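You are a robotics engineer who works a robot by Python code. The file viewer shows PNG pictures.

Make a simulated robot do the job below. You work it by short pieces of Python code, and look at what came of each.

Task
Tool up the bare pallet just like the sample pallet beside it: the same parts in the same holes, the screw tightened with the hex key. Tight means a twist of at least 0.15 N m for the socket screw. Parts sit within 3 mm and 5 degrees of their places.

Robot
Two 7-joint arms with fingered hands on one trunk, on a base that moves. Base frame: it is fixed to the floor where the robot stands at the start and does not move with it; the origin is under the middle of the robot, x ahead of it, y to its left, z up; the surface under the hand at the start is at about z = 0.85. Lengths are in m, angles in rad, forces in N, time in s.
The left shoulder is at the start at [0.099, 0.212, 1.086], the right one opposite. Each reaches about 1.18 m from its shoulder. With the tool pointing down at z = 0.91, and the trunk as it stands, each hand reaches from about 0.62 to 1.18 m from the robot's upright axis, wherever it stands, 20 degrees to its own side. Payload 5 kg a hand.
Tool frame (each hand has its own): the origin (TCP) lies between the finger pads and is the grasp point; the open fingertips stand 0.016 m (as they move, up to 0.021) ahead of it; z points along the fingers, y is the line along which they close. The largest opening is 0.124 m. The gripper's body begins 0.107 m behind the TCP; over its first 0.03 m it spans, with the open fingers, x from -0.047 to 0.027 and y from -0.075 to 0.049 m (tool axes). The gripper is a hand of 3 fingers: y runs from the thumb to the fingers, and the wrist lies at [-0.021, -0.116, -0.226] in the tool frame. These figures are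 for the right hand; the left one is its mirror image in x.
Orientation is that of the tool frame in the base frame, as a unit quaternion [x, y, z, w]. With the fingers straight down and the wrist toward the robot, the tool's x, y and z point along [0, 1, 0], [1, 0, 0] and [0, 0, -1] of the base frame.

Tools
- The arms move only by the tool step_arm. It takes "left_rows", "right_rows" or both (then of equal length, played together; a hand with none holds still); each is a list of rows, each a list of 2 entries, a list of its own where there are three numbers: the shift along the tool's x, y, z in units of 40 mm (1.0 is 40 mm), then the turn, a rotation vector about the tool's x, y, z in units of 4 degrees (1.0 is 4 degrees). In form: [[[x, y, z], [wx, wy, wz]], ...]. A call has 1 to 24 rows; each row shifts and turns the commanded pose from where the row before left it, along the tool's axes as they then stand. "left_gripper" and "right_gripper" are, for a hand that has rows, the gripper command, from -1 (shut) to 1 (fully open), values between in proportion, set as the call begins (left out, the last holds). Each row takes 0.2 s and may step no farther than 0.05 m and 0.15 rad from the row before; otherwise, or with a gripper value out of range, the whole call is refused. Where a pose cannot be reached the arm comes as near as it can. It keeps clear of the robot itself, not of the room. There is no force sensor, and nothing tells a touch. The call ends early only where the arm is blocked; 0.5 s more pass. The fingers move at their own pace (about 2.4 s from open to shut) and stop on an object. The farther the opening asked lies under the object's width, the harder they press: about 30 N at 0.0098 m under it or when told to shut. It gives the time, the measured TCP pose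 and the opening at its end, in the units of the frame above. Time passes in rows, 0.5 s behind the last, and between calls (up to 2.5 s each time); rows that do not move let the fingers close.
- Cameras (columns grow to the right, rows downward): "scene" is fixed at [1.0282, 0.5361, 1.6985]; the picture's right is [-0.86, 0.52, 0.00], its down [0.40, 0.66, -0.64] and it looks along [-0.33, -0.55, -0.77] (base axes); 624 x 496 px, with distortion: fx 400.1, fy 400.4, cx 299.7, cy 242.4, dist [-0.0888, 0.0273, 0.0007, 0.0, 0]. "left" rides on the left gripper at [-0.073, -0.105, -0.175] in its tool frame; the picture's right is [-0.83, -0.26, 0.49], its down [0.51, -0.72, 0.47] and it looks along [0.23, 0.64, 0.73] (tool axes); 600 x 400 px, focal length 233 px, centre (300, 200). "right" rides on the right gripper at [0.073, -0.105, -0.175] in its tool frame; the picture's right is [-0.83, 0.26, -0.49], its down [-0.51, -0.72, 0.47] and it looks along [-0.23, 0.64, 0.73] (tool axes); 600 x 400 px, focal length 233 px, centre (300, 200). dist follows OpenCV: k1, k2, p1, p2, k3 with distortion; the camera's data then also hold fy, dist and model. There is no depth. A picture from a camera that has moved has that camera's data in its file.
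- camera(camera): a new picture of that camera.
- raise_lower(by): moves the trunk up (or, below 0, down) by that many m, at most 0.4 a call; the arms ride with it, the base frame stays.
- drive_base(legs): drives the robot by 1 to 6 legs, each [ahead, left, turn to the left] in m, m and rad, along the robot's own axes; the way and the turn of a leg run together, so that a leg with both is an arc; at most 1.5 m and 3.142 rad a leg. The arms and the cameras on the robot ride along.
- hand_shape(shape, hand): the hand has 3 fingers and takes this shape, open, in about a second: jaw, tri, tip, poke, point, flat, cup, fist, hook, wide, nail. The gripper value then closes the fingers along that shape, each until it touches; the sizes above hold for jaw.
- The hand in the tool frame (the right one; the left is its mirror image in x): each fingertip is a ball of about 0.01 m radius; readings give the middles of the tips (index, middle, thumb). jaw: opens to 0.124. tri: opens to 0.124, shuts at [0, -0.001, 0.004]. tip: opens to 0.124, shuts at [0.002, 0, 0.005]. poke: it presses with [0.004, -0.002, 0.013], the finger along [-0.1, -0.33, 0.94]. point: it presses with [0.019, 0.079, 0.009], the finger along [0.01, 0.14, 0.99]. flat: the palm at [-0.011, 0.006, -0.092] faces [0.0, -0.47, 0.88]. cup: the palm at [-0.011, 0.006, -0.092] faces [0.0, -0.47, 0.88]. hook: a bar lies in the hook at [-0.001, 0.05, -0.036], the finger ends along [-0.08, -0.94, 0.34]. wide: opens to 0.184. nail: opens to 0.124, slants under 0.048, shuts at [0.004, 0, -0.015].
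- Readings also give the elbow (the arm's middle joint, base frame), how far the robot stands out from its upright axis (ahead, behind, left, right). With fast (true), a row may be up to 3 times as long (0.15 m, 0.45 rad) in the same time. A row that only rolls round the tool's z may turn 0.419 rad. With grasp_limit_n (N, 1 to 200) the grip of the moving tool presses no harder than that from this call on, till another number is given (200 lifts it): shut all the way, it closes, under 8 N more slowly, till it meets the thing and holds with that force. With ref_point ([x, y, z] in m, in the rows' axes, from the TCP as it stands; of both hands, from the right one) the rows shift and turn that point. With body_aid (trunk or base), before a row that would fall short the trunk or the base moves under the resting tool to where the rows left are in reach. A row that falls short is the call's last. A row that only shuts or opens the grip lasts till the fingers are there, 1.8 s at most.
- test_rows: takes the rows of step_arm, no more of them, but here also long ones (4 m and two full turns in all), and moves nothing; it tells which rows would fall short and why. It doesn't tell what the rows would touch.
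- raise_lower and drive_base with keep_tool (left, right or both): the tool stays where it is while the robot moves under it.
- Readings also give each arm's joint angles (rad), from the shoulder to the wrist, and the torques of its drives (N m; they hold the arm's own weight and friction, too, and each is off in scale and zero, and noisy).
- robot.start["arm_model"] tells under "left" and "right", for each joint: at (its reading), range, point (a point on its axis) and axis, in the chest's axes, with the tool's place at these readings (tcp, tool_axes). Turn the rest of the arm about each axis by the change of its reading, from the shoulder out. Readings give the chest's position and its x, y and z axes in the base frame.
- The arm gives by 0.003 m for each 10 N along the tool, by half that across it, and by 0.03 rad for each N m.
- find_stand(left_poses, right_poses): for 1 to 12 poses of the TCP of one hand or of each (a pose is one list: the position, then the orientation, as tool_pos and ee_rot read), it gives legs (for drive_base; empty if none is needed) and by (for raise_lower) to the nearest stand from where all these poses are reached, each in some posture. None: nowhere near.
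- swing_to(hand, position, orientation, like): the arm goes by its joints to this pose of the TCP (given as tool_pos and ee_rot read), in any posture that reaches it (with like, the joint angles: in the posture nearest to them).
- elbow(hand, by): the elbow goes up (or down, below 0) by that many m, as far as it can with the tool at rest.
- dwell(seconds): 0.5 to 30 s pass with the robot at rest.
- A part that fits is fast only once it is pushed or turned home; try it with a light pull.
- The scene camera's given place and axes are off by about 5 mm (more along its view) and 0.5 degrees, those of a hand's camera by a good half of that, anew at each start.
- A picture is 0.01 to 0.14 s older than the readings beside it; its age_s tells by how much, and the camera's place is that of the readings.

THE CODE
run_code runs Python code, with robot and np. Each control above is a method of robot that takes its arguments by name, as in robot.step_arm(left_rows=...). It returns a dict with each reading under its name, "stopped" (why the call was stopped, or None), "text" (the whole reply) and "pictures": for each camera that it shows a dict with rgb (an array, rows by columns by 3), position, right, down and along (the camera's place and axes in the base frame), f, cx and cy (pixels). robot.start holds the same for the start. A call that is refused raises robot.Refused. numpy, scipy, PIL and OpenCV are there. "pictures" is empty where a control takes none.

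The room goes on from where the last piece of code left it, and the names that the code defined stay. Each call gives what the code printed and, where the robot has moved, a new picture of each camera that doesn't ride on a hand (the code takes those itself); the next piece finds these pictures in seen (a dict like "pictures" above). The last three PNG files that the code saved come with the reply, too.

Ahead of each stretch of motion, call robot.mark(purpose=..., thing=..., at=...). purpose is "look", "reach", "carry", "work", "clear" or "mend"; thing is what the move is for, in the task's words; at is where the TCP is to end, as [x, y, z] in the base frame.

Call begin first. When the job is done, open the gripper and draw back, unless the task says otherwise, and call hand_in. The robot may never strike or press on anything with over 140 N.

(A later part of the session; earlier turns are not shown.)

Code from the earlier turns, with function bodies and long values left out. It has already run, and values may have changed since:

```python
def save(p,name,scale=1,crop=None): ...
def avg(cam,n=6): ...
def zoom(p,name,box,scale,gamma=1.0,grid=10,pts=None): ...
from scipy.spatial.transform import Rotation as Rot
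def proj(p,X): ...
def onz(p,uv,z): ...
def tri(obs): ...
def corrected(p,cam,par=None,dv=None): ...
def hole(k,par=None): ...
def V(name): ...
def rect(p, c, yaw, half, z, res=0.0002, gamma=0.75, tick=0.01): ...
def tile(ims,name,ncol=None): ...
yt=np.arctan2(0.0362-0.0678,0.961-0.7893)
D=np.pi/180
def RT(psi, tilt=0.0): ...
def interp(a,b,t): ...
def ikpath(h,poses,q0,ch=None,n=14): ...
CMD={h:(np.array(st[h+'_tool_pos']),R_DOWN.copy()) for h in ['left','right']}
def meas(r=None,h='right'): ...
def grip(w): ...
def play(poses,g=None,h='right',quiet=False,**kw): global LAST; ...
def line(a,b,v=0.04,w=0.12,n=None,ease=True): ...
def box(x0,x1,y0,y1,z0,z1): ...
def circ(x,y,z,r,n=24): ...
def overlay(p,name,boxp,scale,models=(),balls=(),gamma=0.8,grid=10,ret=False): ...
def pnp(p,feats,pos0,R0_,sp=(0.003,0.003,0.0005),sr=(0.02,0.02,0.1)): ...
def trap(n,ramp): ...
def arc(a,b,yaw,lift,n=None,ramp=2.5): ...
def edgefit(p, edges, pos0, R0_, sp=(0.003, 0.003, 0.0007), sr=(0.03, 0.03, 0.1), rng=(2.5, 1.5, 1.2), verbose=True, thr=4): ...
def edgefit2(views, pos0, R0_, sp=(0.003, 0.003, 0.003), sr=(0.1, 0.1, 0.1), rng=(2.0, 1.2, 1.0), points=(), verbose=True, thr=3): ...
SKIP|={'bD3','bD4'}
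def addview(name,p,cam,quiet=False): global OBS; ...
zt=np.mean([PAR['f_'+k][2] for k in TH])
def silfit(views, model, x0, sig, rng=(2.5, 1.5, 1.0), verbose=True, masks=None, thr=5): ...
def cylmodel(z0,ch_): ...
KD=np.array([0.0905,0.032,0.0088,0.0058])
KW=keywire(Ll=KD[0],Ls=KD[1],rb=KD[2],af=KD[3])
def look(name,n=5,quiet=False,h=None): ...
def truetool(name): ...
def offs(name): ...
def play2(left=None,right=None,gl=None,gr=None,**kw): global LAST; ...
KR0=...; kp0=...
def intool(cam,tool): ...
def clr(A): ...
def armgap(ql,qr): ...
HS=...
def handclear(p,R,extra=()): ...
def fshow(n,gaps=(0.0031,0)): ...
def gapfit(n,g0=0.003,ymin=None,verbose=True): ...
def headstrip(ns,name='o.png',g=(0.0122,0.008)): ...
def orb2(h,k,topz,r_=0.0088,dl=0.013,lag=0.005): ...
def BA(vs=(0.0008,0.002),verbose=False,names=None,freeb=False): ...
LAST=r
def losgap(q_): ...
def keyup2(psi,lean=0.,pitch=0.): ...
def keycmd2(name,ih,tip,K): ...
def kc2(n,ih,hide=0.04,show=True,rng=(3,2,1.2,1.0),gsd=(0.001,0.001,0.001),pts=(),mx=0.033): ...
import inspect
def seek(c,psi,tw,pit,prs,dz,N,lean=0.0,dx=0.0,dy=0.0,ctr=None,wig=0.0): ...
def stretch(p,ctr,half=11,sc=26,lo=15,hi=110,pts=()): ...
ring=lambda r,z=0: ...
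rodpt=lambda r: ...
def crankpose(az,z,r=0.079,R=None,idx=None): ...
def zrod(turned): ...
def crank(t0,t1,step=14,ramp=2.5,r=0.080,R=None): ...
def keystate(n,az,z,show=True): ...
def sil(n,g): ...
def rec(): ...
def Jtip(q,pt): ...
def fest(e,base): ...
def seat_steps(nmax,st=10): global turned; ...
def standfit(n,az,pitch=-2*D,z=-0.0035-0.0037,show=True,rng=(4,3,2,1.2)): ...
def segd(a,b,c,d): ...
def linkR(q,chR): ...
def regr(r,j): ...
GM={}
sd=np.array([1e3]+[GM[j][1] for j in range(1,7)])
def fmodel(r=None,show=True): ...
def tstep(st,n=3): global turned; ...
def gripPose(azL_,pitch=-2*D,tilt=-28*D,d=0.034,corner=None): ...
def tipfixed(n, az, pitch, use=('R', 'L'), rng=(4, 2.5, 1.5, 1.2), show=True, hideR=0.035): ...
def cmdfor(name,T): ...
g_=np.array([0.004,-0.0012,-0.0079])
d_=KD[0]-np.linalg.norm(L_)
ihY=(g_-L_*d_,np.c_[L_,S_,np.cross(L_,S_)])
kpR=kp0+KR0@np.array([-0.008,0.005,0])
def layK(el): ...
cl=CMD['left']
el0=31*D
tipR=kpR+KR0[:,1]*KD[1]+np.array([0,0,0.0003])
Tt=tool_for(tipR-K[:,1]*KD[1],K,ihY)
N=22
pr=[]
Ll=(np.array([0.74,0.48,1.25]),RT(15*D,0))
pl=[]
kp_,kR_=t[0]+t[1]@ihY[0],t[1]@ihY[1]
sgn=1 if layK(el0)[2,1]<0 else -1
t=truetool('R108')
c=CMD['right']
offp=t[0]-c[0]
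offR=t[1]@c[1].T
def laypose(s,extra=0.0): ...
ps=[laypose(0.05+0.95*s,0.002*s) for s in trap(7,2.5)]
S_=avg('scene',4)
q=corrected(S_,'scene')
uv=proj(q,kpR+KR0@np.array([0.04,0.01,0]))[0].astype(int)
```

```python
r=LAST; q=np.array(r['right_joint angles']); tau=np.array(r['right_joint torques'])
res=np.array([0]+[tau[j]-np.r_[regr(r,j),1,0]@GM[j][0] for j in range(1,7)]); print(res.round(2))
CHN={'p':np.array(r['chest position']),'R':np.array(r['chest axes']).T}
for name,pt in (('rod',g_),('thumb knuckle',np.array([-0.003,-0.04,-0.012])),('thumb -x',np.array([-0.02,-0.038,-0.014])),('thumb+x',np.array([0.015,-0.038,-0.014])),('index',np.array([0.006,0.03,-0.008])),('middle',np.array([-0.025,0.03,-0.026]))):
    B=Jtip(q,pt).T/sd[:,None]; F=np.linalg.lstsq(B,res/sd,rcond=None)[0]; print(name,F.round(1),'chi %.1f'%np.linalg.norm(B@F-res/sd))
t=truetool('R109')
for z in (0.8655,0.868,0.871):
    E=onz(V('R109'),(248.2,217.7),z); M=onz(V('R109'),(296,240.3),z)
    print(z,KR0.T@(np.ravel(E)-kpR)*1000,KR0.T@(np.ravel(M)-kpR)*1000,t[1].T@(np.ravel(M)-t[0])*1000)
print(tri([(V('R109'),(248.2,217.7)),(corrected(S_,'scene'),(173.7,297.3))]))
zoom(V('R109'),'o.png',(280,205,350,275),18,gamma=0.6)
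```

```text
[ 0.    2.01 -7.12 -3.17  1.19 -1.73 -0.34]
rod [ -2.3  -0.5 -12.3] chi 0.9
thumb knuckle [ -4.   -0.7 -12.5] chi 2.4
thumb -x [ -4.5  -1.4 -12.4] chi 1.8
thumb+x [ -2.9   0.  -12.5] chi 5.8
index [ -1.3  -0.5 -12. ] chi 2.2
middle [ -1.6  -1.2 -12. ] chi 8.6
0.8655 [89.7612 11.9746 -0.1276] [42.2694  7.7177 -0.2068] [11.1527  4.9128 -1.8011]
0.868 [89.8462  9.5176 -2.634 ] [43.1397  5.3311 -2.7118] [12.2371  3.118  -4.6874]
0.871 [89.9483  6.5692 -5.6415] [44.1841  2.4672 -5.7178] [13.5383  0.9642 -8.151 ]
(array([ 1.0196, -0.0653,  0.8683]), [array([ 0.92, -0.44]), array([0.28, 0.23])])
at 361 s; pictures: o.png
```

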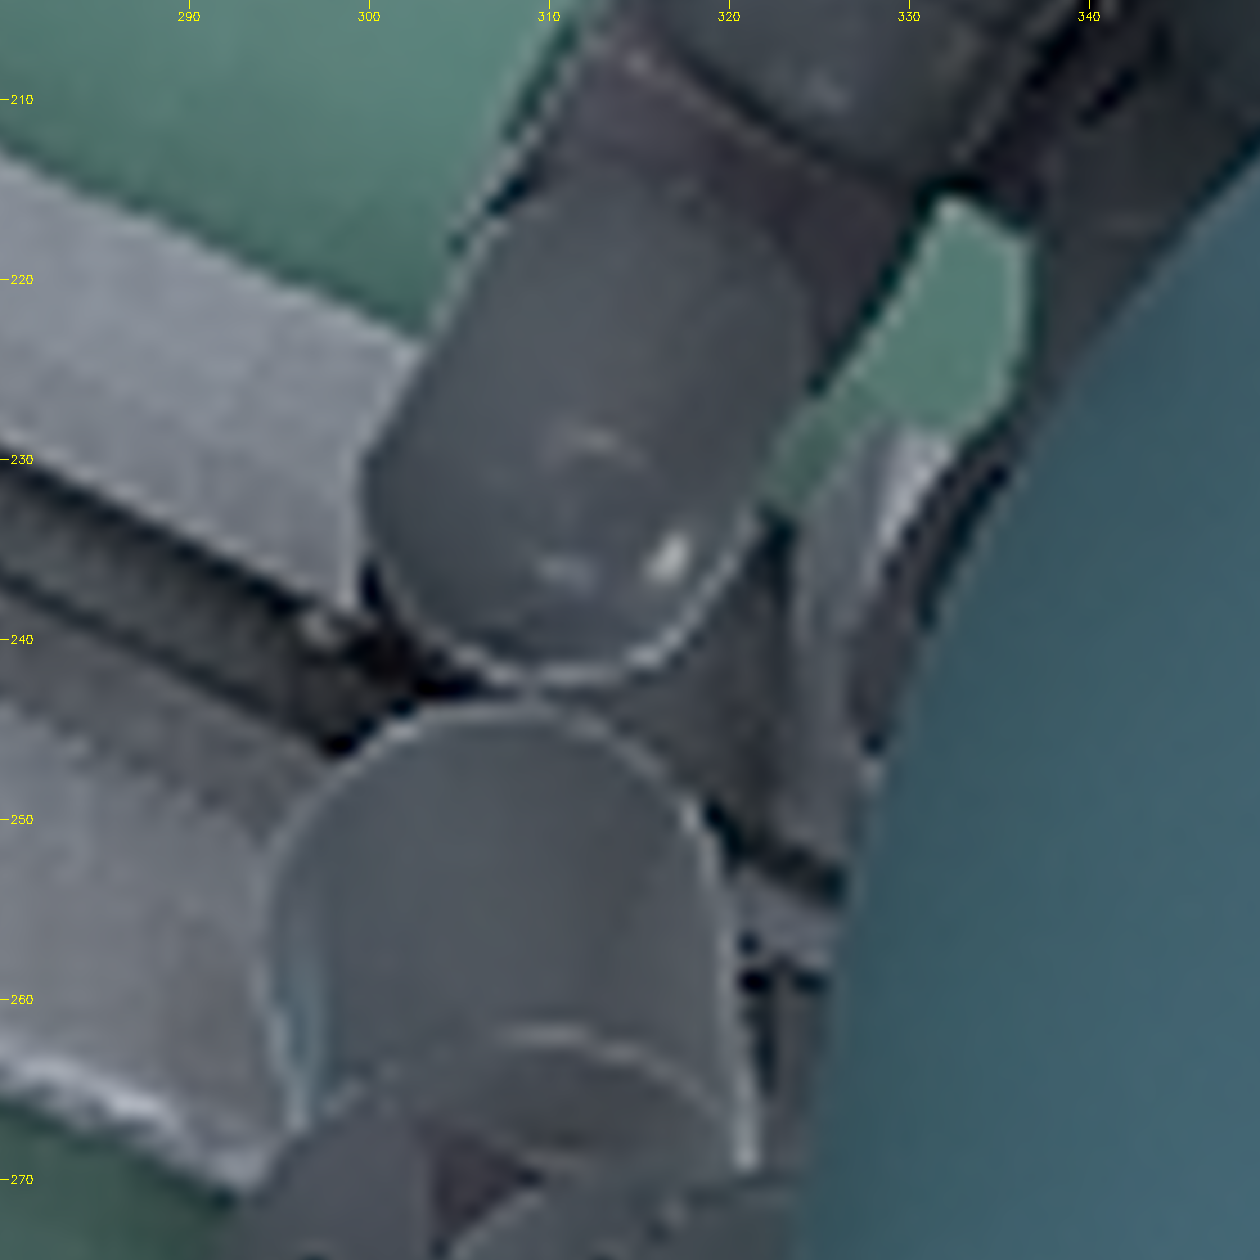

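```python
c=CMD['right']
b=(c[0]+np.array([0,0,0.0052]),c[1])
robot.mark(purpose='clear',thing='hex key',at=(c[0]+np.array([0,0,0.05])).tolist())
play(line(c,b,n=2))
r=LAST; tau=np.array(r['right_joint torques']); print(np.array([0]+[tau[j]-np.r_[regr(r,j),1,0]@GM[j][0] for j in range(1,7)]).round(2))
look('R110',quiet=True); BA(); offs('R110')
overlay(V('R110'),'o.png',(200,180,380,300),7,models=[(KW,kpR,KR0)])
```

```text
t 362.2 pos [ 1.0032 -0.121   0.8624] err mm [-0.6 -0.2  0.5] rot err [-0.0057 -0.0006  0.0011] w 0.0026
  q [1.429, 0.501, -1.225, 1.422, 0.419, -0.93, 1.112] tau [39.47, 4.55, 16.03, 6.03, -0.44, 0.29, -0.15] tips [[0.006, 0.0118, -0.0138], [-0.0132, -0.0039, -0.0597], [0.0031, -0.012, -0.0171]]
[ 0.    1.58 -3.42 -2.15  0.38 -0.69 -0.11]
true-cmd mm [-0.06  0.07  1.35] [-0.0047 -0.0012  0.0009] true [ 1.0038 -0.1207  0.8632]
at 362 s; pictures: scene, o.png
```

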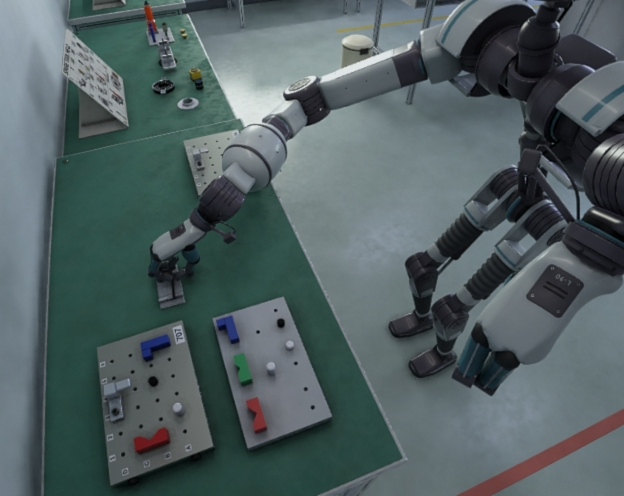

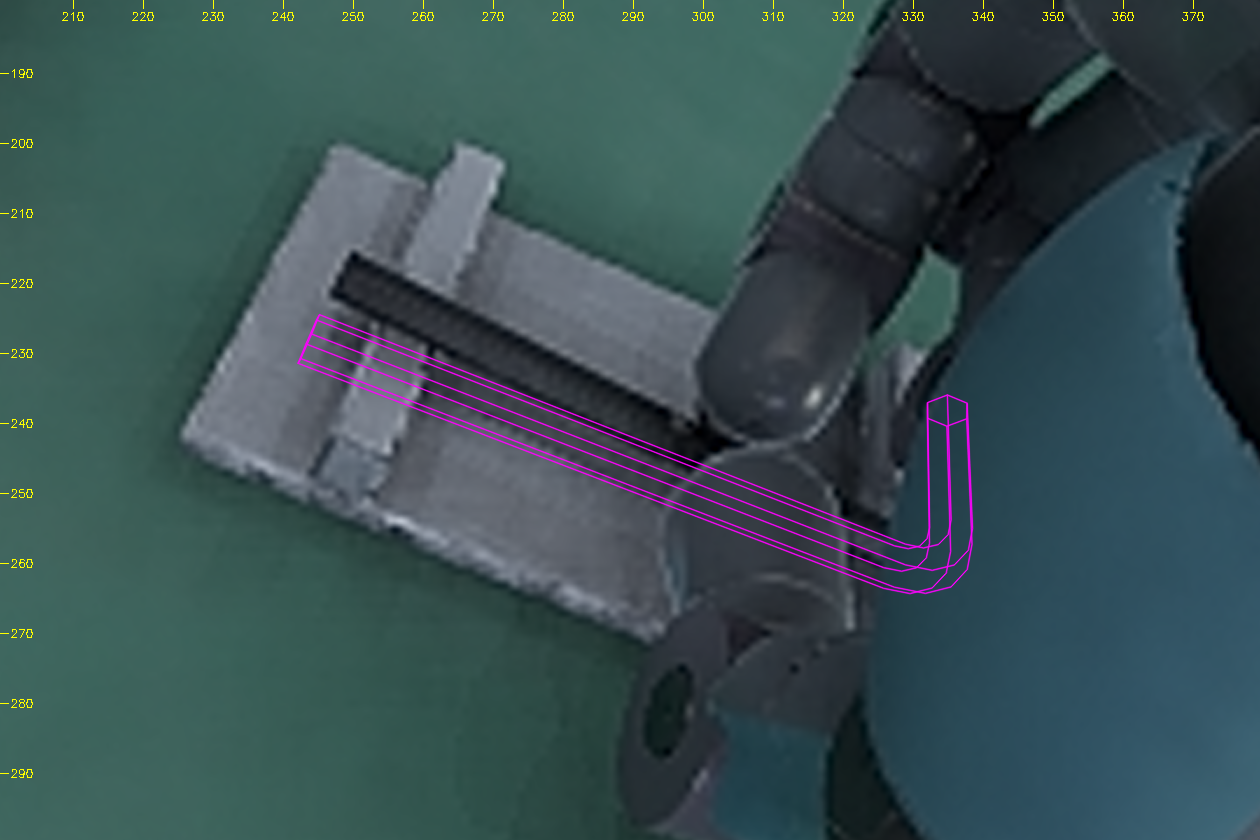

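```python
c=CMD['right']
play([(c[0]+np.array([0,0,z]),c[1]) for z in (0.003,0.008,0.018,0.032,0.042)])
look('R111',quiet=True); BA(); offs('R111')
overlay(V('R111'),'o.png',(180,190,380,330),7,models=[(KW,kp0,KR0)])
S_=avg('scene',4); q=corrected(S_,'scene'); uv=proj(q,kpR+KR0@np.array([0.04,0.01,0]))[0].astype(int)
overlay(q,'s.png',(uv[0]-45,uv[1]-40,uv[0]+45,uv[1]+40),10,models=[(KW,kp0,KR0)])
im=rect(q,np.array([0.90,0.19,zt]),yt,0.15,zt,res=0.0003); save(im,'t2.png')
```

```text
t 363.6 pos [ 1.0032 -0.1207  0.9033] err mm [-0.6  0.1 -0.6] rot err [-0.0057 -0.0006  0.0011] w 0.0042
  q [1.473, 0.515, -1.218, 1.466, 0.461, -0.983, 1.098] tau [45.91, 3.48, 20.19, 7.61, -0.85, 0.96, -0.04] tips [[0.006, 0.0118, -0.0138], [-0.0135, -0.004, -0.0576], [0.0028, -0.0127, -0.0159]]
true-cmd mm [-0.11  0.71 -1.3 ] [-0.0054  0.0008  0.0007] true [ 1.0037 -0.12    0.9026]
at 364 s; pictures: scene, o.png, s.png, t2.png
```

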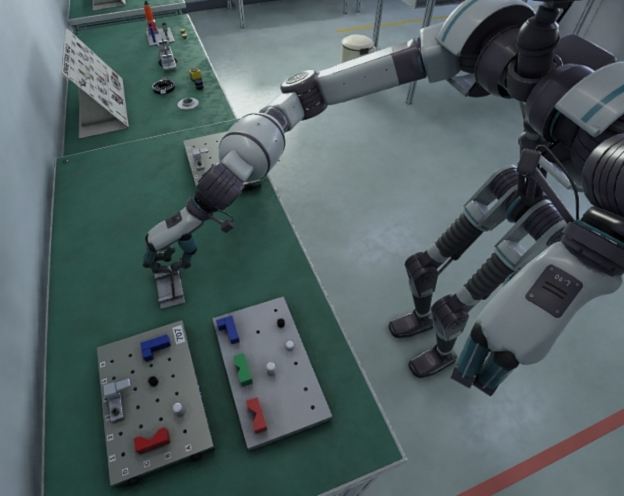

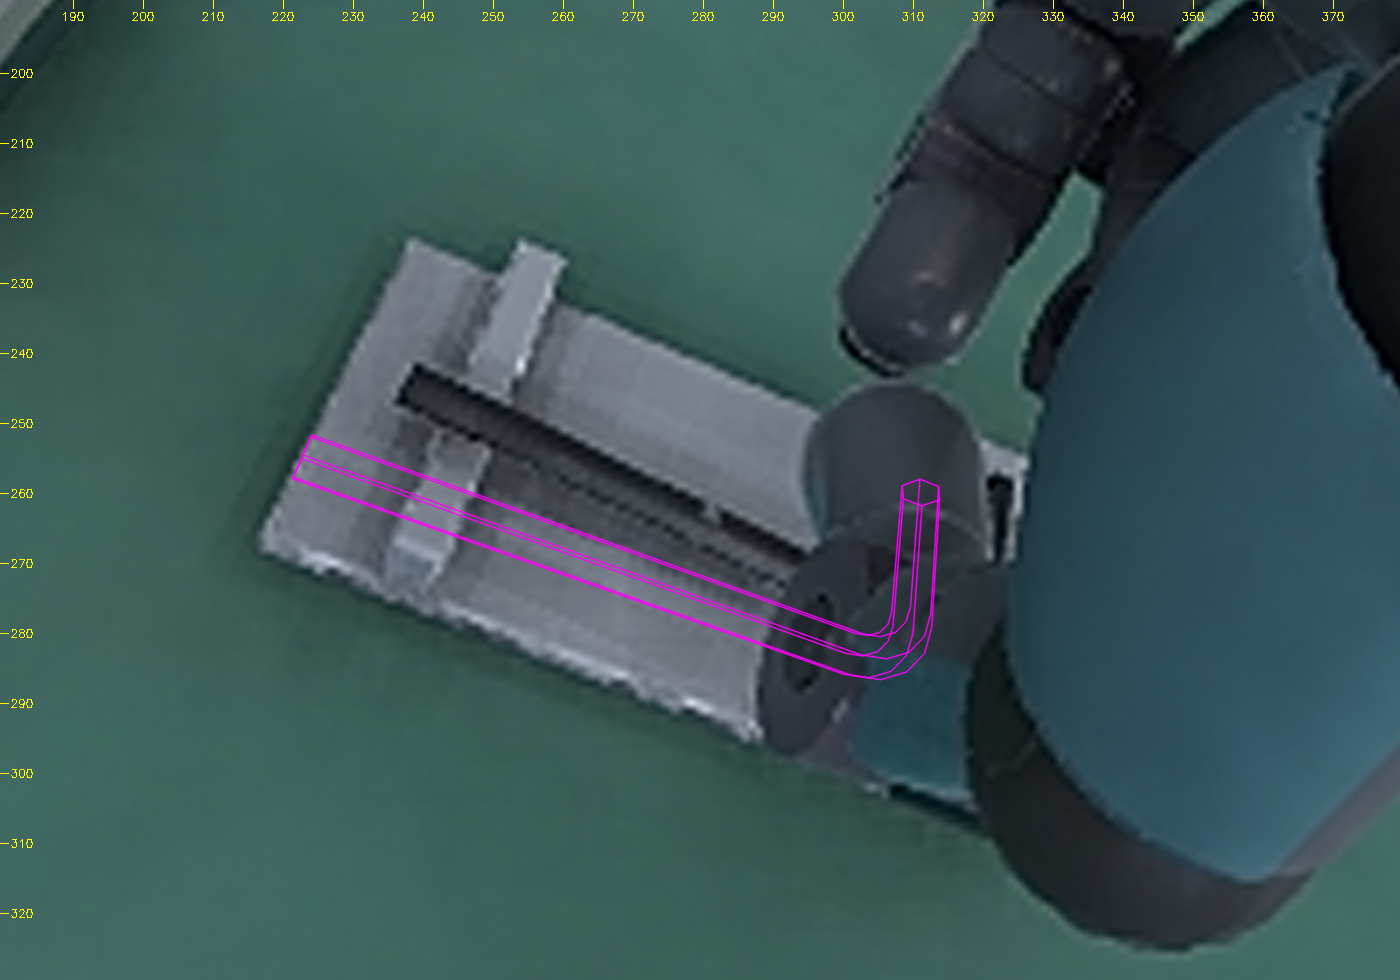

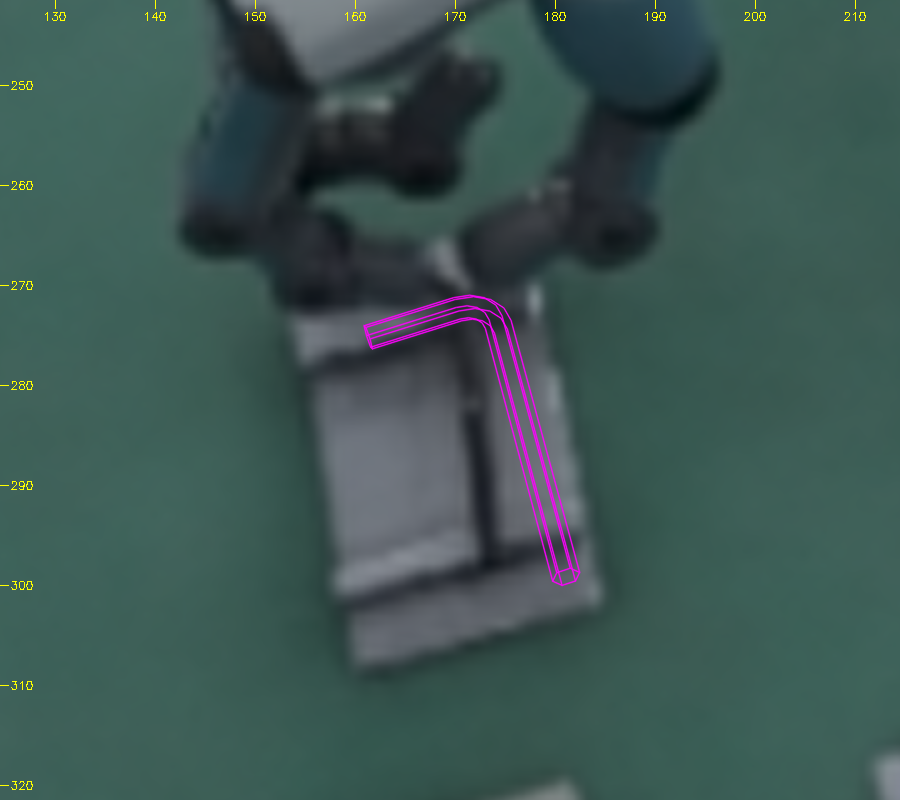

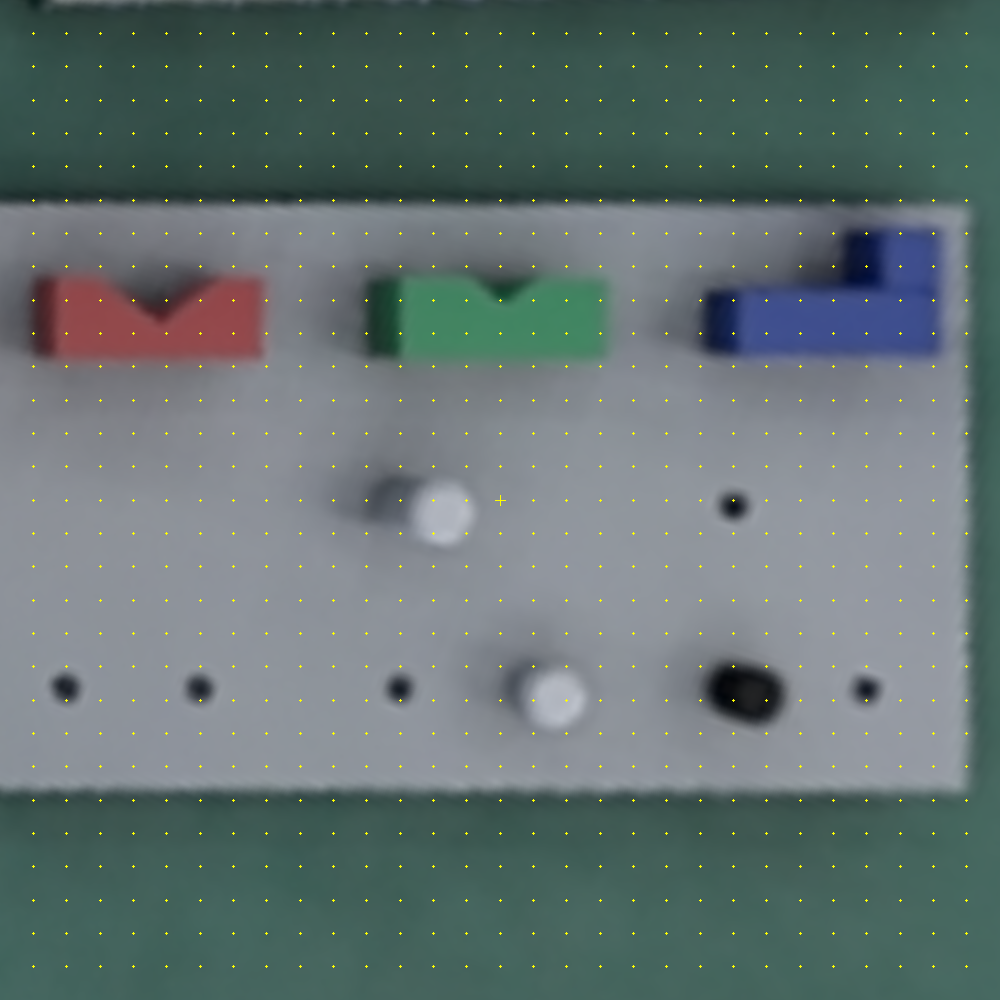

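```python
pinT=np.array([0.0036,-0.0004,-0.0036])
def pinpose(P,psi,h):
    R=RT(psi,0); return (np.array([P[0],P[1],P[2]+h])-R@pinT,R)
Pb=np.array([0.8318,0.1322,zt]); psiP=15*D
hov=pinpose(Pb,psiP,0.026)
c=CMD['right']
ps=arc(c,hov,psiP-np.arctan2(c[1][1,1],c[1][0,1]),0.05)
print(len(ps),np.array([p[0] for p in ps]).round(3))
q0=np.array(LAST['right_joint angles']); ql=np.array(LAST['left_joint angles'])
res=ikpath('right',ps,q0,CHN); print(res[-1],min(armgap(ql,r[0]) for r in res))
B4=hole('bB4'); put=pinpose(B4,-70*D,0.002)
res2=ikpath('right',arc(hov,put,-85*D,0.08),res[-1][0],CHN); print([r[0].round(2).tolist() for r in res2[::4]],res2[-1],handclear(*put))
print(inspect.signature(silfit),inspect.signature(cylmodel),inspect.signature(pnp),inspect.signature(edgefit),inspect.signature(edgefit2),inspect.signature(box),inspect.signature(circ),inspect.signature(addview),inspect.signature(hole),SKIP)
```

```text
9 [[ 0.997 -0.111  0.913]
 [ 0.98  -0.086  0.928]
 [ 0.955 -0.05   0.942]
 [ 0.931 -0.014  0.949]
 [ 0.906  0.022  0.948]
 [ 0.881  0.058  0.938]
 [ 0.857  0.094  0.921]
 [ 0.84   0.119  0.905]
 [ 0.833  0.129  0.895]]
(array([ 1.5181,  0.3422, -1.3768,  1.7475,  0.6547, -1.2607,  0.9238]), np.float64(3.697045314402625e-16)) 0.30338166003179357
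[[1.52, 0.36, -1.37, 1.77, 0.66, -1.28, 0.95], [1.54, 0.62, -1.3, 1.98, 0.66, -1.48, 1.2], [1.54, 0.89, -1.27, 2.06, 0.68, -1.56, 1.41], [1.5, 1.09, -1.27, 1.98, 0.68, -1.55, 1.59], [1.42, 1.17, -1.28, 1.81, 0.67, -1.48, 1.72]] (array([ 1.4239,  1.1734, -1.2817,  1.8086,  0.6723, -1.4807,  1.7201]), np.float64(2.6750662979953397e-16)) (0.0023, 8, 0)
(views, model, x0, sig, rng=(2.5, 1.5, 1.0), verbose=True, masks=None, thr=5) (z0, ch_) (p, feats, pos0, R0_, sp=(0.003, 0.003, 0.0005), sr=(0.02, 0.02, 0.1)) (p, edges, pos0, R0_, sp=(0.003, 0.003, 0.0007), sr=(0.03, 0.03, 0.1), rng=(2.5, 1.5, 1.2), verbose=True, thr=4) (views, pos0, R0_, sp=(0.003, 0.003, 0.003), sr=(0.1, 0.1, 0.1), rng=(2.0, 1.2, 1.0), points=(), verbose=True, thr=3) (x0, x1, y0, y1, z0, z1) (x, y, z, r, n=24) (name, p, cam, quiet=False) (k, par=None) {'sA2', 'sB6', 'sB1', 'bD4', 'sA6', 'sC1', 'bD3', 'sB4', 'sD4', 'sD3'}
at 364 s; pictures: none, as the robot has not moved
```

```python
robot.mark(purpose='reach',thing='black pin',at=pinpose(Pb,psiP,0.002)[0].tolist())
play(ps,g=grip(0.029),grasp_limit_n=10)
look('R112'); BA(); offs('R112')
def pinm(h,r=0.009,dowel=0.0):
    m=circ(0,0,0,r)+circ(0,0,h,r)
    if dowel: m=m+circ(0,0,-dowel,0.004)
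    return m
print(type(circ(0,0,0,0.009)), np.shape(circ(0,0,0,0.009)), np.shape(KW))
overlay(V('R112'),'o.png',(230,200,370,320),9,models=[(pinm(0.016),Pb,np.eye(3))],gamma=0.6)
save(V('R112'),'r.png',2)
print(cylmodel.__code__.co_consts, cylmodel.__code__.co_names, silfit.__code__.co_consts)
```

```text
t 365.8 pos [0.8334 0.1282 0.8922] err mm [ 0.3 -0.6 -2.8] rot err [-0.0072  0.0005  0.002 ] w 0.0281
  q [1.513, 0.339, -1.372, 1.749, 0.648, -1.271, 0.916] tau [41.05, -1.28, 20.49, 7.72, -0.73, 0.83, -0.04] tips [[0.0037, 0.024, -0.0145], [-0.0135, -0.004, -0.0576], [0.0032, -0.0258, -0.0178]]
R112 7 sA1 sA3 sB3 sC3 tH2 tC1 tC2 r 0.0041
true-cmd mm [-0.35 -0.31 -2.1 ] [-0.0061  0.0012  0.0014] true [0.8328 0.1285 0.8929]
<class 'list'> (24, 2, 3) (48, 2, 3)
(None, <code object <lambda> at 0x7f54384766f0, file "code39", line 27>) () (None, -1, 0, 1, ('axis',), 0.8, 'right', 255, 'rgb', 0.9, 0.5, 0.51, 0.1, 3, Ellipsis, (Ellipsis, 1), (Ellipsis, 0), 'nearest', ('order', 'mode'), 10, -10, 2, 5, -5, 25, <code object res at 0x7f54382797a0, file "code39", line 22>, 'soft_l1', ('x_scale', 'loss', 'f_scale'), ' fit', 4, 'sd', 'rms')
at 366 s; pictures: scene, o.png, r.png
```

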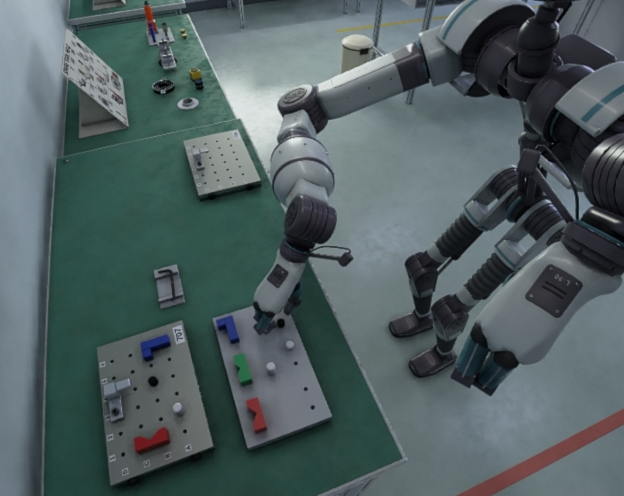

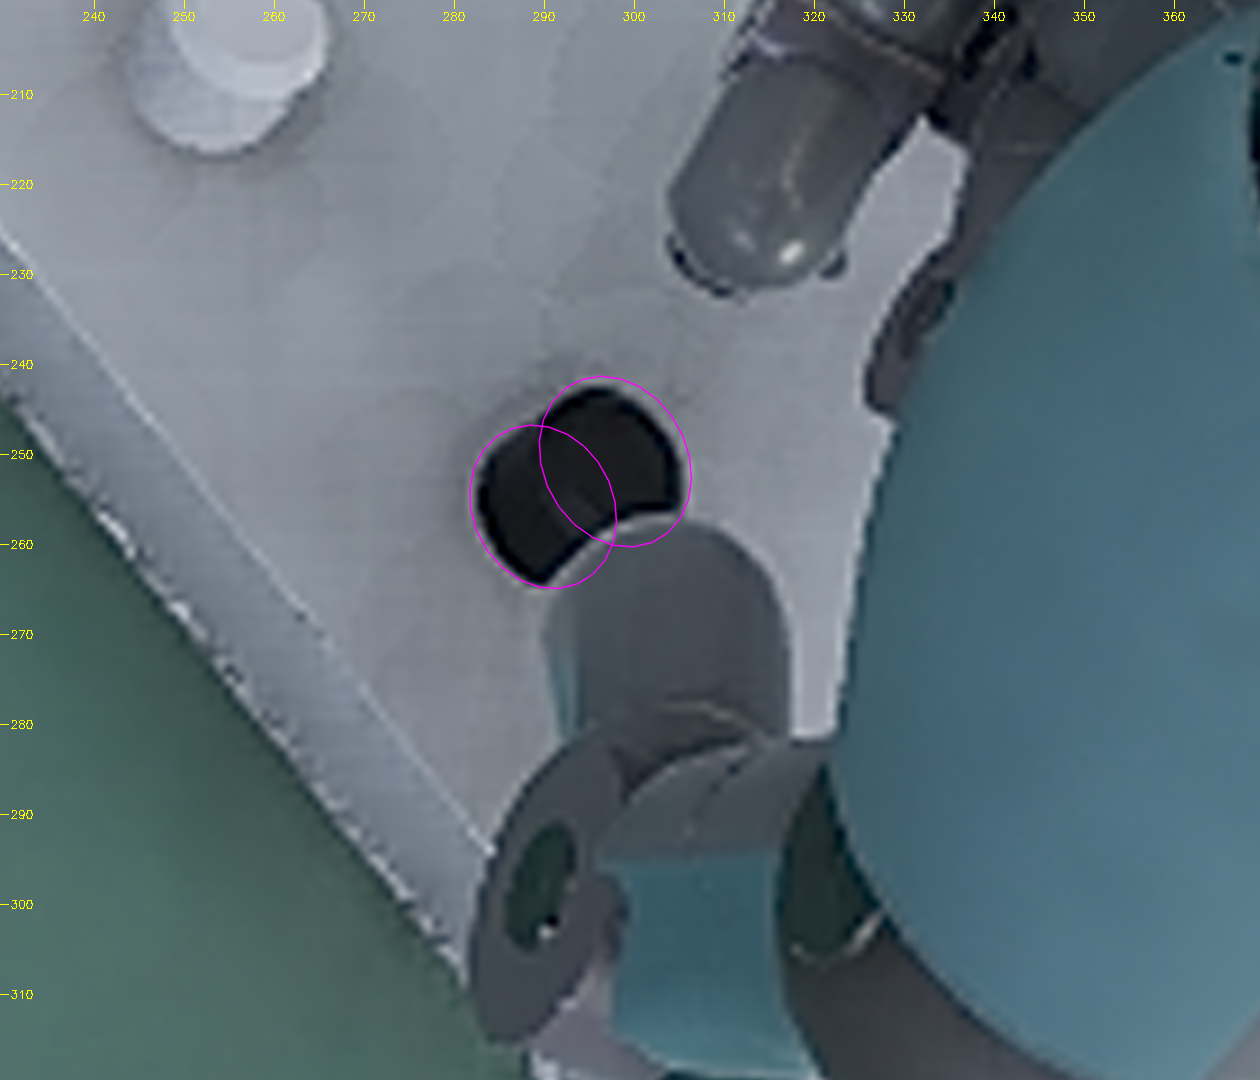

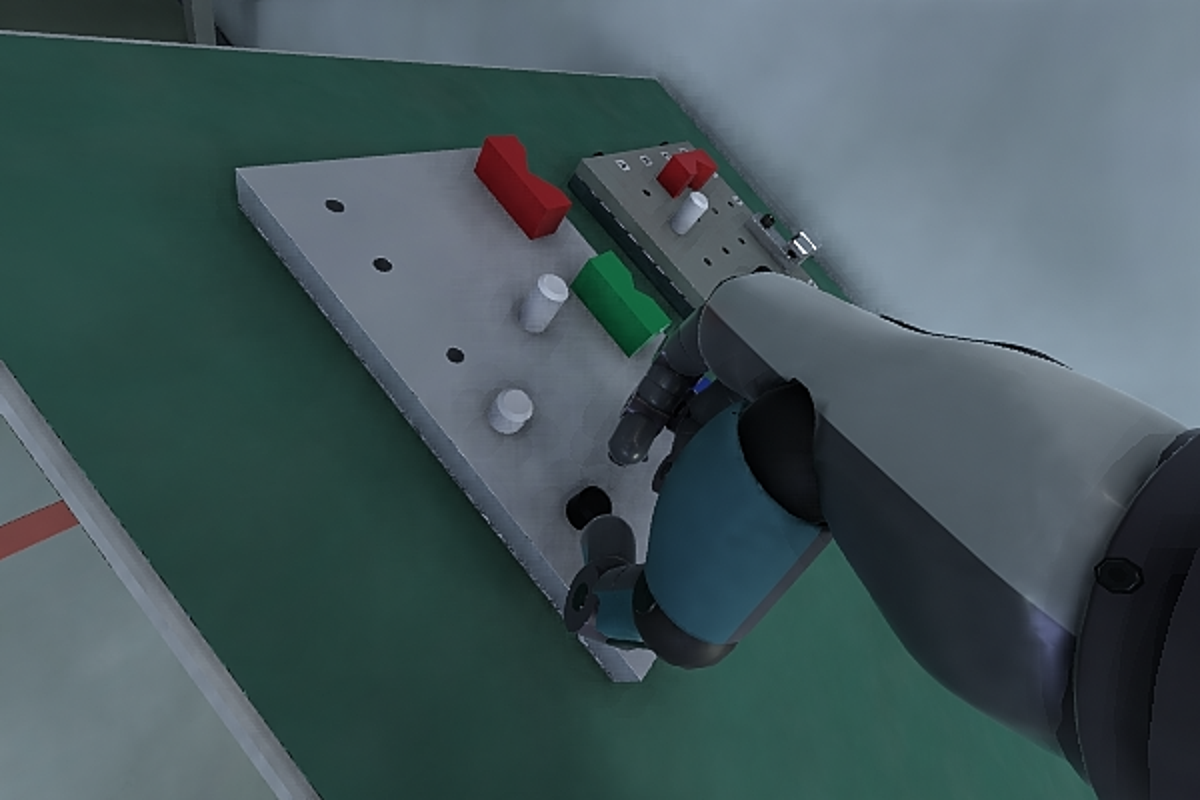

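```python
a32=np.linspace(0,2*np.pi,48,endpoint=False); C32=np.c_[np.cos(a32),np.sin(a32),0*a32]
def pinpts(r,h,ch=0.0015):
    return np.vstack([C32*r,C32*r+[0,0,h-ch],C32*(r-ch)+[0,0,h]])
print(cylmodel(zt,0.0015)(np.array([0.83,0.13,0.009,0.016])).shape)
tipsmask=lambda n: None
def fingermask(name,extra=1.5):
    q=V(name); t=truetool(name); tips=np.array(LAST['right_fingertips'])
    cs=[]
    for tp,dirn in ((tips[0],np.array([0,0.7,-0.3])),(tips[2],np.array([0,-0.9,-0.3]))):
        for k in (0,0.01,0.02):
            P=t[0]+t[1]@(tp+dirn*k); uv=proj(q,P)[0]; cs.append((uv,233*0.0108/np.linalg.norm(P-q['position'])*1.05+extra))
    return lambda uv: np.all([np.linalg.norm(np.atleast_2d(uv)-c,axis=1)>r for c,r in cs],0)
m=fingermask('R112'); print(m(np.array([[300,262],[285,250]])))
import dis
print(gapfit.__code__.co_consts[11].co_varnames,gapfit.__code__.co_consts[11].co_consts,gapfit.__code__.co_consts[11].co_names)
dis.dis(gapfit.__code__.co_consts[11])
```

```text
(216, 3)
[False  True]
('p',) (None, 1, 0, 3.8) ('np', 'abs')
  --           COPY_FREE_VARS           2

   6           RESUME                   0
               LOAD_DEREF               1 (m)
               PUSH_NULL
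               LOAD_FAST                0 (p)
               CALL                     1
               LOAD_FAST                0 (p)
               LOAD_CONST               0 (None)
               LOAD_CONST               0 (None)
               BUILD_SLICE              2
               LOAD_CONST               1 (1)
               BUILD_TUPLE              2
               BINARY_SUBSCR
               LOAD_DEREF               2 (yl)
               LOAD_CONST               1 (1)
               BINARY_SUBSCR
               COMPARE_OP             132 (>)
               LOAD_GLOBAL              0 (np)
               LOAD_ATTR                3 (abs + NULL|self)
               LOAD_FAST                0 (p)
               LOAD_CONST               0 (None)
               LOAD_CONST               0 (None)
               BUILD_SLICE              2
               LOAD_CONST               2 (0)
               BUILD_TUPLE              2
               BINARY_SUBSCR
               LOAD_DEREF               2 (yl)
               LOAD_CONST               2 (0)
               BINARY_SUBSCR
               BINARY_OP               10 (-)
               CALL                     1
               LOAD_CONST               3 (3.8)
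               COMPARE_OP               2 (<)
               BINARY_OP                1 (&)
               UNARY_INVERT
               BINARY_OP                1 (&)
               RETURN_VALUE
at 366 s; pictures: none, as the robot has not moved
```

```python
mod=lambda x: pinpts(x[2],x[3])+np.array([x[0],x[1],zt])
xb=silfit([V('R112')],mod,np.array([Pb[0],Pb[1],0.009,0.016]),np.array([0.003,0.003,0.0004,0.0007]),masks=[m])
print(xb)
Ptall=np.array([0.9045,0.2204,zt])
xt=silfit([V('R112')],mod,np.array([Ptall[0],Ptall[1],0.009,0.032]),np.array([0.003,0.003,0.0004,0.001]))
print(xt)
```

```text
fit [0.832  0.1316 0.0088 0.0151] sd [0.0002 0.0002 0.0002 0.0007] rms [0.13]
[0.832  0.1316 0.0088 0.0151]
 fit [0.9052 0.22   0.0084 0.0319] sd [0.0003 0.0001 0.0001 0.0004] rms [0.35]
[0.9052 0.22   0.0084 0.0319]
at 366 s; pictures: none, as the robot has not moved
```

```python
Pb=np.array([xb[0],xb[1],zt])
Gt=pinpose(Pb,psiP,0.002); Gc=cmdfor('R112',Gt); Gc=(Gc[0]-np.array([0,0,0.0006]),Gc[1])
play(line(CMD['right'],Gc,n=4),quiet=True)
m_=meas(); print('meas',m_[0],'target',Gt[0])
play([Gc],g=-1,grasp_limit_n=10)
look('R113',quiet=True); BA(); offs('R113')
t=truetool('R113'); print('pin in tool',t[1].T@(Pb-t[0])*1000)
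overlay(V('R113'),'o.png',(260,195,350,285),12,models=[(pinm(0.0155),Pb,np.eye(3))],gamma=0.6)
```

```text
meas [0.8345 0.1266 0.8699] target [0.8333 0.1282 0.871 ]
t 368.3 pos [0.8345 0.1268 0.8699] err mm [ 0.8 -1.7 -2.6] rot err [-0.0057 -0.0016  0.0034] w 0.0125
  q [1.491, 0.344, -1.389, 1.73, 0.623, -1.229, 0.923] tau [41.35, -2.1, 20.05, 7.92, -0.63, 0.84, -0.08] tips [[0.0062, 0.0138, -0.0152], [-0.0129, -0.0036, -0.064], [0.0031, -0.0194, -0.0173]]
true-cmd mm [ 1.08 -1.38 -2.26] [-0.0039 -0.0013  0.0025] true [0.8348 0.1272 0.8702]
pin in tool [ 5.003  -1.4895 -2.3545]
at 368 s; pictures: scene, o.png
```

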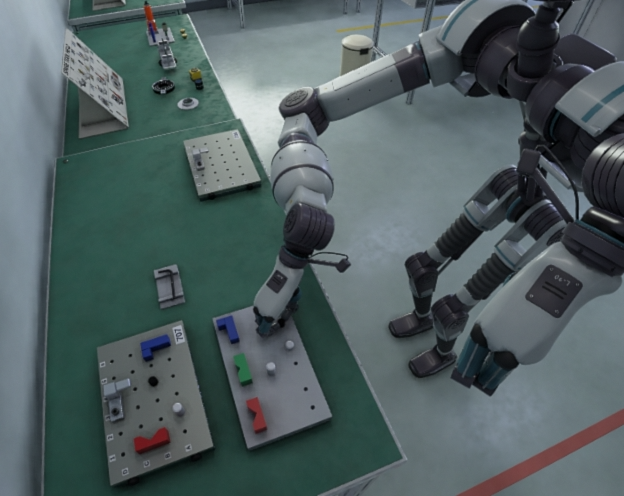

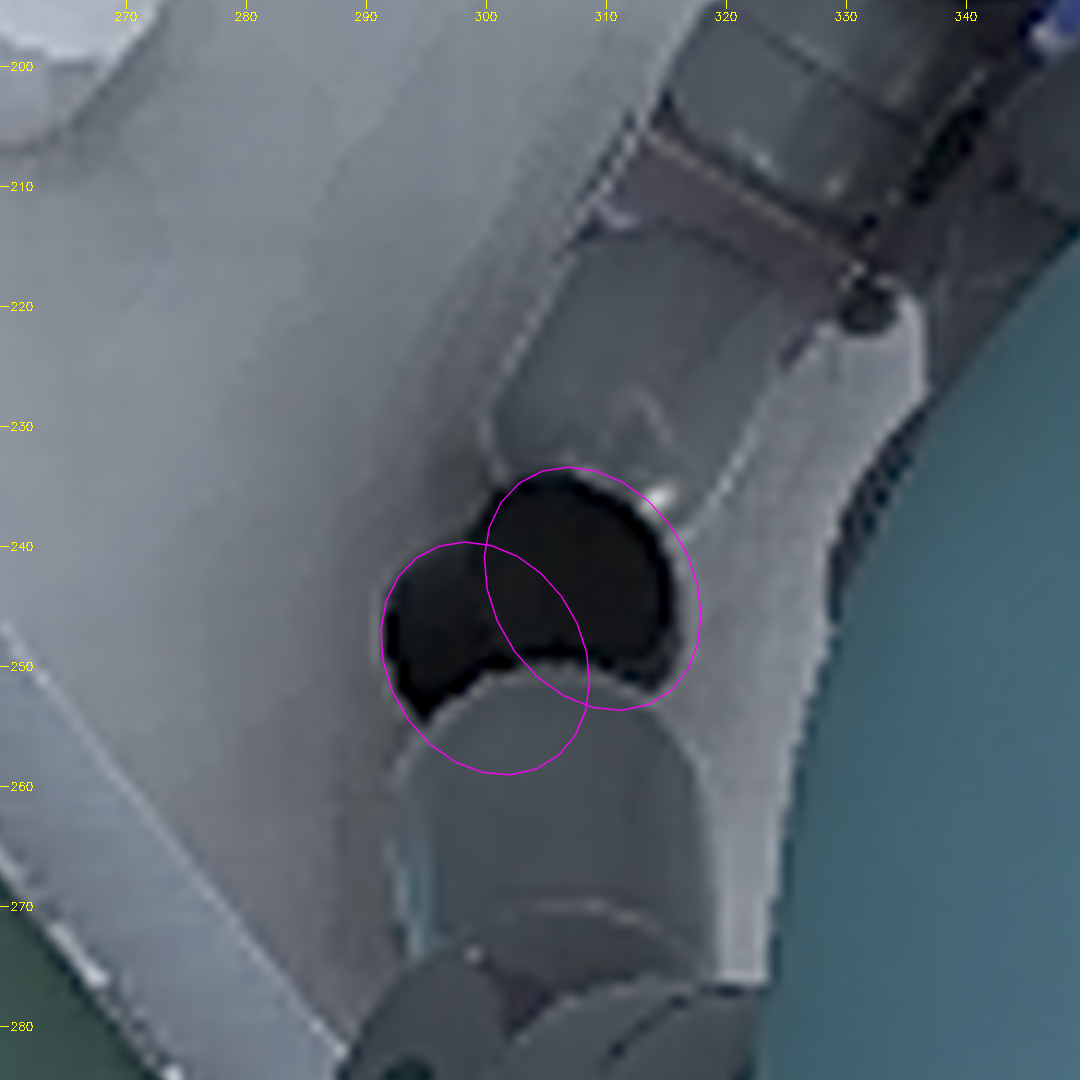

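```python
ihP0=t[1].T@(Pb-t[0]); axP0=t[1].T@np.array([0,0,1.])
c=CMD['right']
robot.mark(purpose='carry',thing='black pin to hole B4',at=pinpose(hole('bB4'),-70*D,0.002)[0].tolist())
play([(c[0]+np.array([0,0,z]),c[1]) for z in (0.003,0.009,0.017,0.027,0.036)])
look('R114',quiet=True); BA(); offs('R114')
t=truetool('R114')
overlay(V('R114'),'o.png',(260,195,350,285),12,models=[(pinm(0.0155,dowel=0.01),t[0]+t[1]@ihP0,np.eye(3))],gamma=0.6)
S_=avg('scene',4); q=corrected(S_,'scene'); uv=proj(q,t[0])[0].astype(int)
overlay(q,'s.png',(uv[0]-40,uv[1]-35,uv[0]+40,uv[1]+35),12,models=[(pinm(0.0155,dowel=0.01),t[0]+t[1]@ihP0,np.eye(3))])
```

```text
t 369.8 pos [0.8325 0.1276 0.9059] err mm [-1.2 -0.9 -2.6] rot err [-0.0057 -0.0016  0.0034] w 0.0114
  q [1.529, 0.346, -1.368, 1.761, 0.665, -1.274, 0.923] tau [41.92, -2.0, 20.58, 7.15, -0.74, 0.79, -0.09] tips [[0.0062, 0.0138, -0.0152], [-0.0126, -0.0033, -0.0713], [0.0031, -0.0194, -0.0173]]
true-cmd mm [-0.76 -0.64 -2.34] [-0.0043 -0.      0.0026] true [0.8329 0.1279 0.9061]
at 370 s; pictures: scene, o.png, s.png
```

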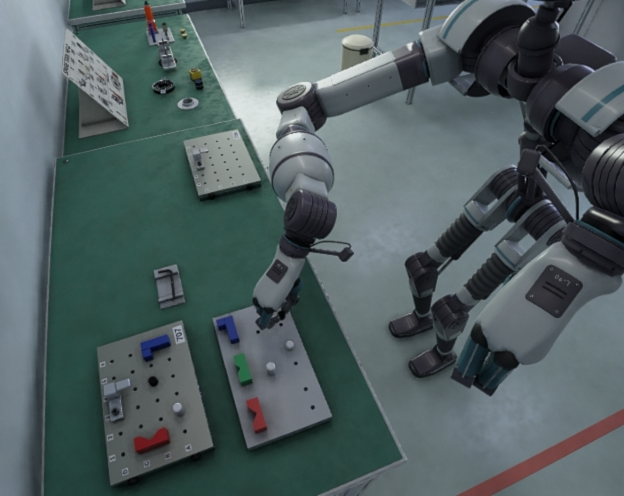

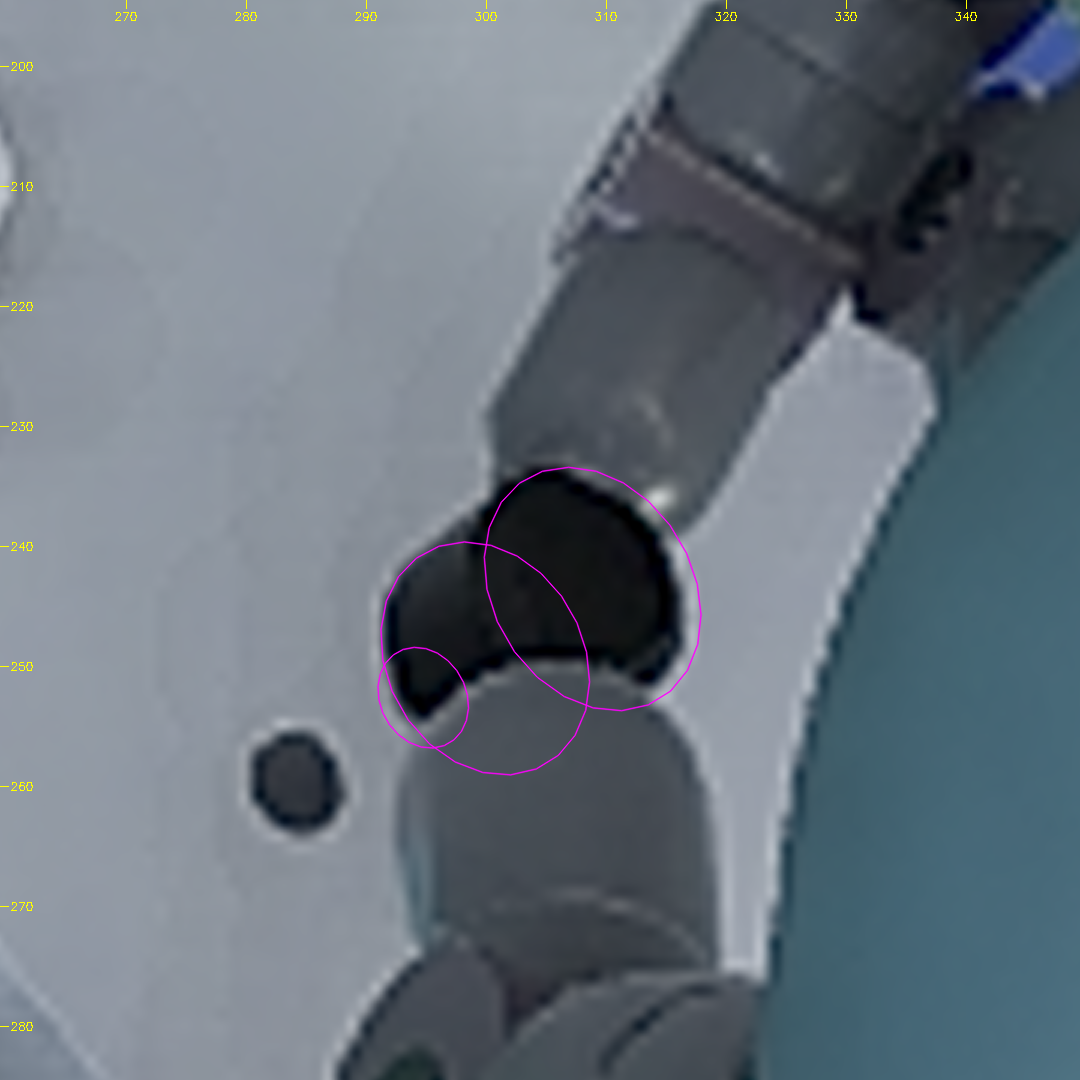

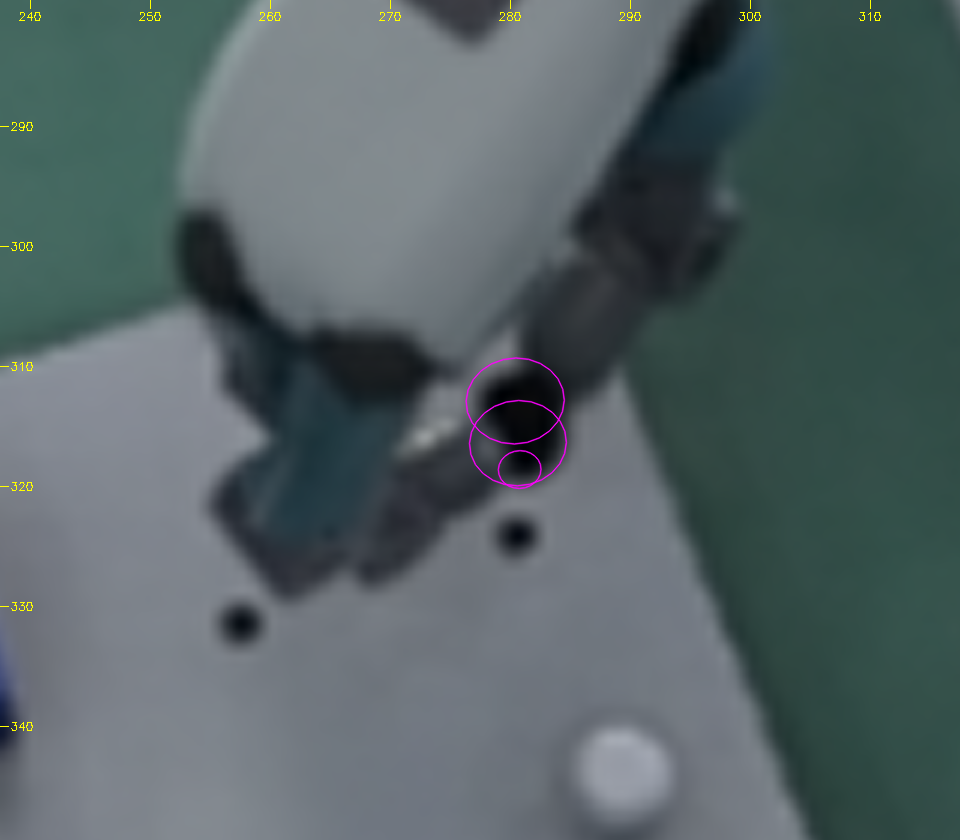

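```python
def holefit(name,P,r=0.0041):
    x=silfit([V(name)],lambda x: C32*x[2]+np.array([x[0],x[1],P[2]]),np.array([P[0],P[1],r]),np.array([0.003,0.003,0.0005]),verbose=False); return x
xh=holefit('R114',Pb); print('hole',xh,'pin fit was',Pb)
def thumbmask(name,extra=1.0):
    q=V(name); t=truetool(name); tp=np.array(LAST['right_fingertips'][2]); cs=[]
    for k in (0,0.01,0.02):
        P=t[0]+t[1]@(tp+np.array([0,-0.9,-0.3])*k); cs.append((proj(q,P)[0],233*0.0108/np.linalg.norm(P-q['position'])*1.05+extra))
    return lambda uv: np.all([np.linalg.norm(np.atleast_2d(uv)-c,axis=1)>r for c,r in cs],0)
def pinfit(name,ih,ax,r,h,mask,sp=(0.002,0.002,0.0004),st=0.03,verbose=True):
    t=truetool(name); cam=intool(V(name),t)
    R0_=Rot.align_vectors([ax],[[0,0,1.]])[0].as_matrix() if abs(ax[2])<0.9 else Rot.align_vectors([ax],[[0,0,-1.]])[0].as_matrix()@np.diag([1.,-1,-1])
    def pose(x): 
        R=Rot.from_rotvec([x[3],x[4],0]).as_matrix()@R0_; mid=ih+R0_[:,2]*0.006+x[:3]; return mid-R[:,2]*0.006,R
    def mod(x):
        p,R=pose(x); return pinpts(r,h)@R.T+p
    x=silfit([cam],mod,np.zeros(5),np.array(list(sp)+[st,st]),masks=[mask],verbose=verbose)
    p,R=pose(x); print('base',(p*1000).round(2),'axis',R[:,2].round(3),'dowel tip',((p-R[:,2]*0.01)*1000).round(2)); return p,R
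Pb=np.array([xh[0],xh[1],zt]); t3=truetool('R113'); ihP0=t3[1].T@(Pb-t3[0]); print(ihP0*1000)
mk=lambda uv: thumbmask('R114')(uv)&~((uv[:,0]>300.5)&(uv[:,0]<316)&(uv[:,1]<240.5))
p3,R3=pinfit('R113',ihP0,axP0,0.0088,0.0151,mk)
p4,R4=pinfit('R114',ihP0,axP0,0.0088,0.0151,mk)
d=np.asarray(V('R114')['rgb'],float).mean(2)-np.asarray(V('R113')['rgb'],float).mean(2)
ims=[zoom(V(n),'t.png',(285,225,325,265),20,gamma=0.45) for n in ('R113',)]
tile([overlay(V(n),'t.png',(285,225,325,265),20,gamma=0.45,ret=True) for n in ('R113','R114')],'o.png',2)
```

```text
hole [0.8321 0.1314 0.0044] pin fit was [0.832  0.1316 0.8726]
[ 4.7646 -1.4677 -2.3548]
 fit [0.0003 0.0003 0.0001 0.0025 0.0029] sd [0.0002 0.0003 0.0004 0.027  0.02  ] rms [0.21]
base [ 5.04 -1.22 -2.28] axis [-0.001  0.005 -1.   ] dowel tip [ 5.05 -1.28  7.72]
 fit [ 0.0005  0.0003 -0.0001  0.0146 -0.0115] sd [0.0002 0.0003 0.0004 0.0331 0.0208] rms [0.2]
base [ 5.22 -1.3  -2.51] axis [ 0.013  0.018 -1.   ] dowel tip [ 5.09 -1.48  7.49]
at 370 s; pictures: t.png, o.png
```

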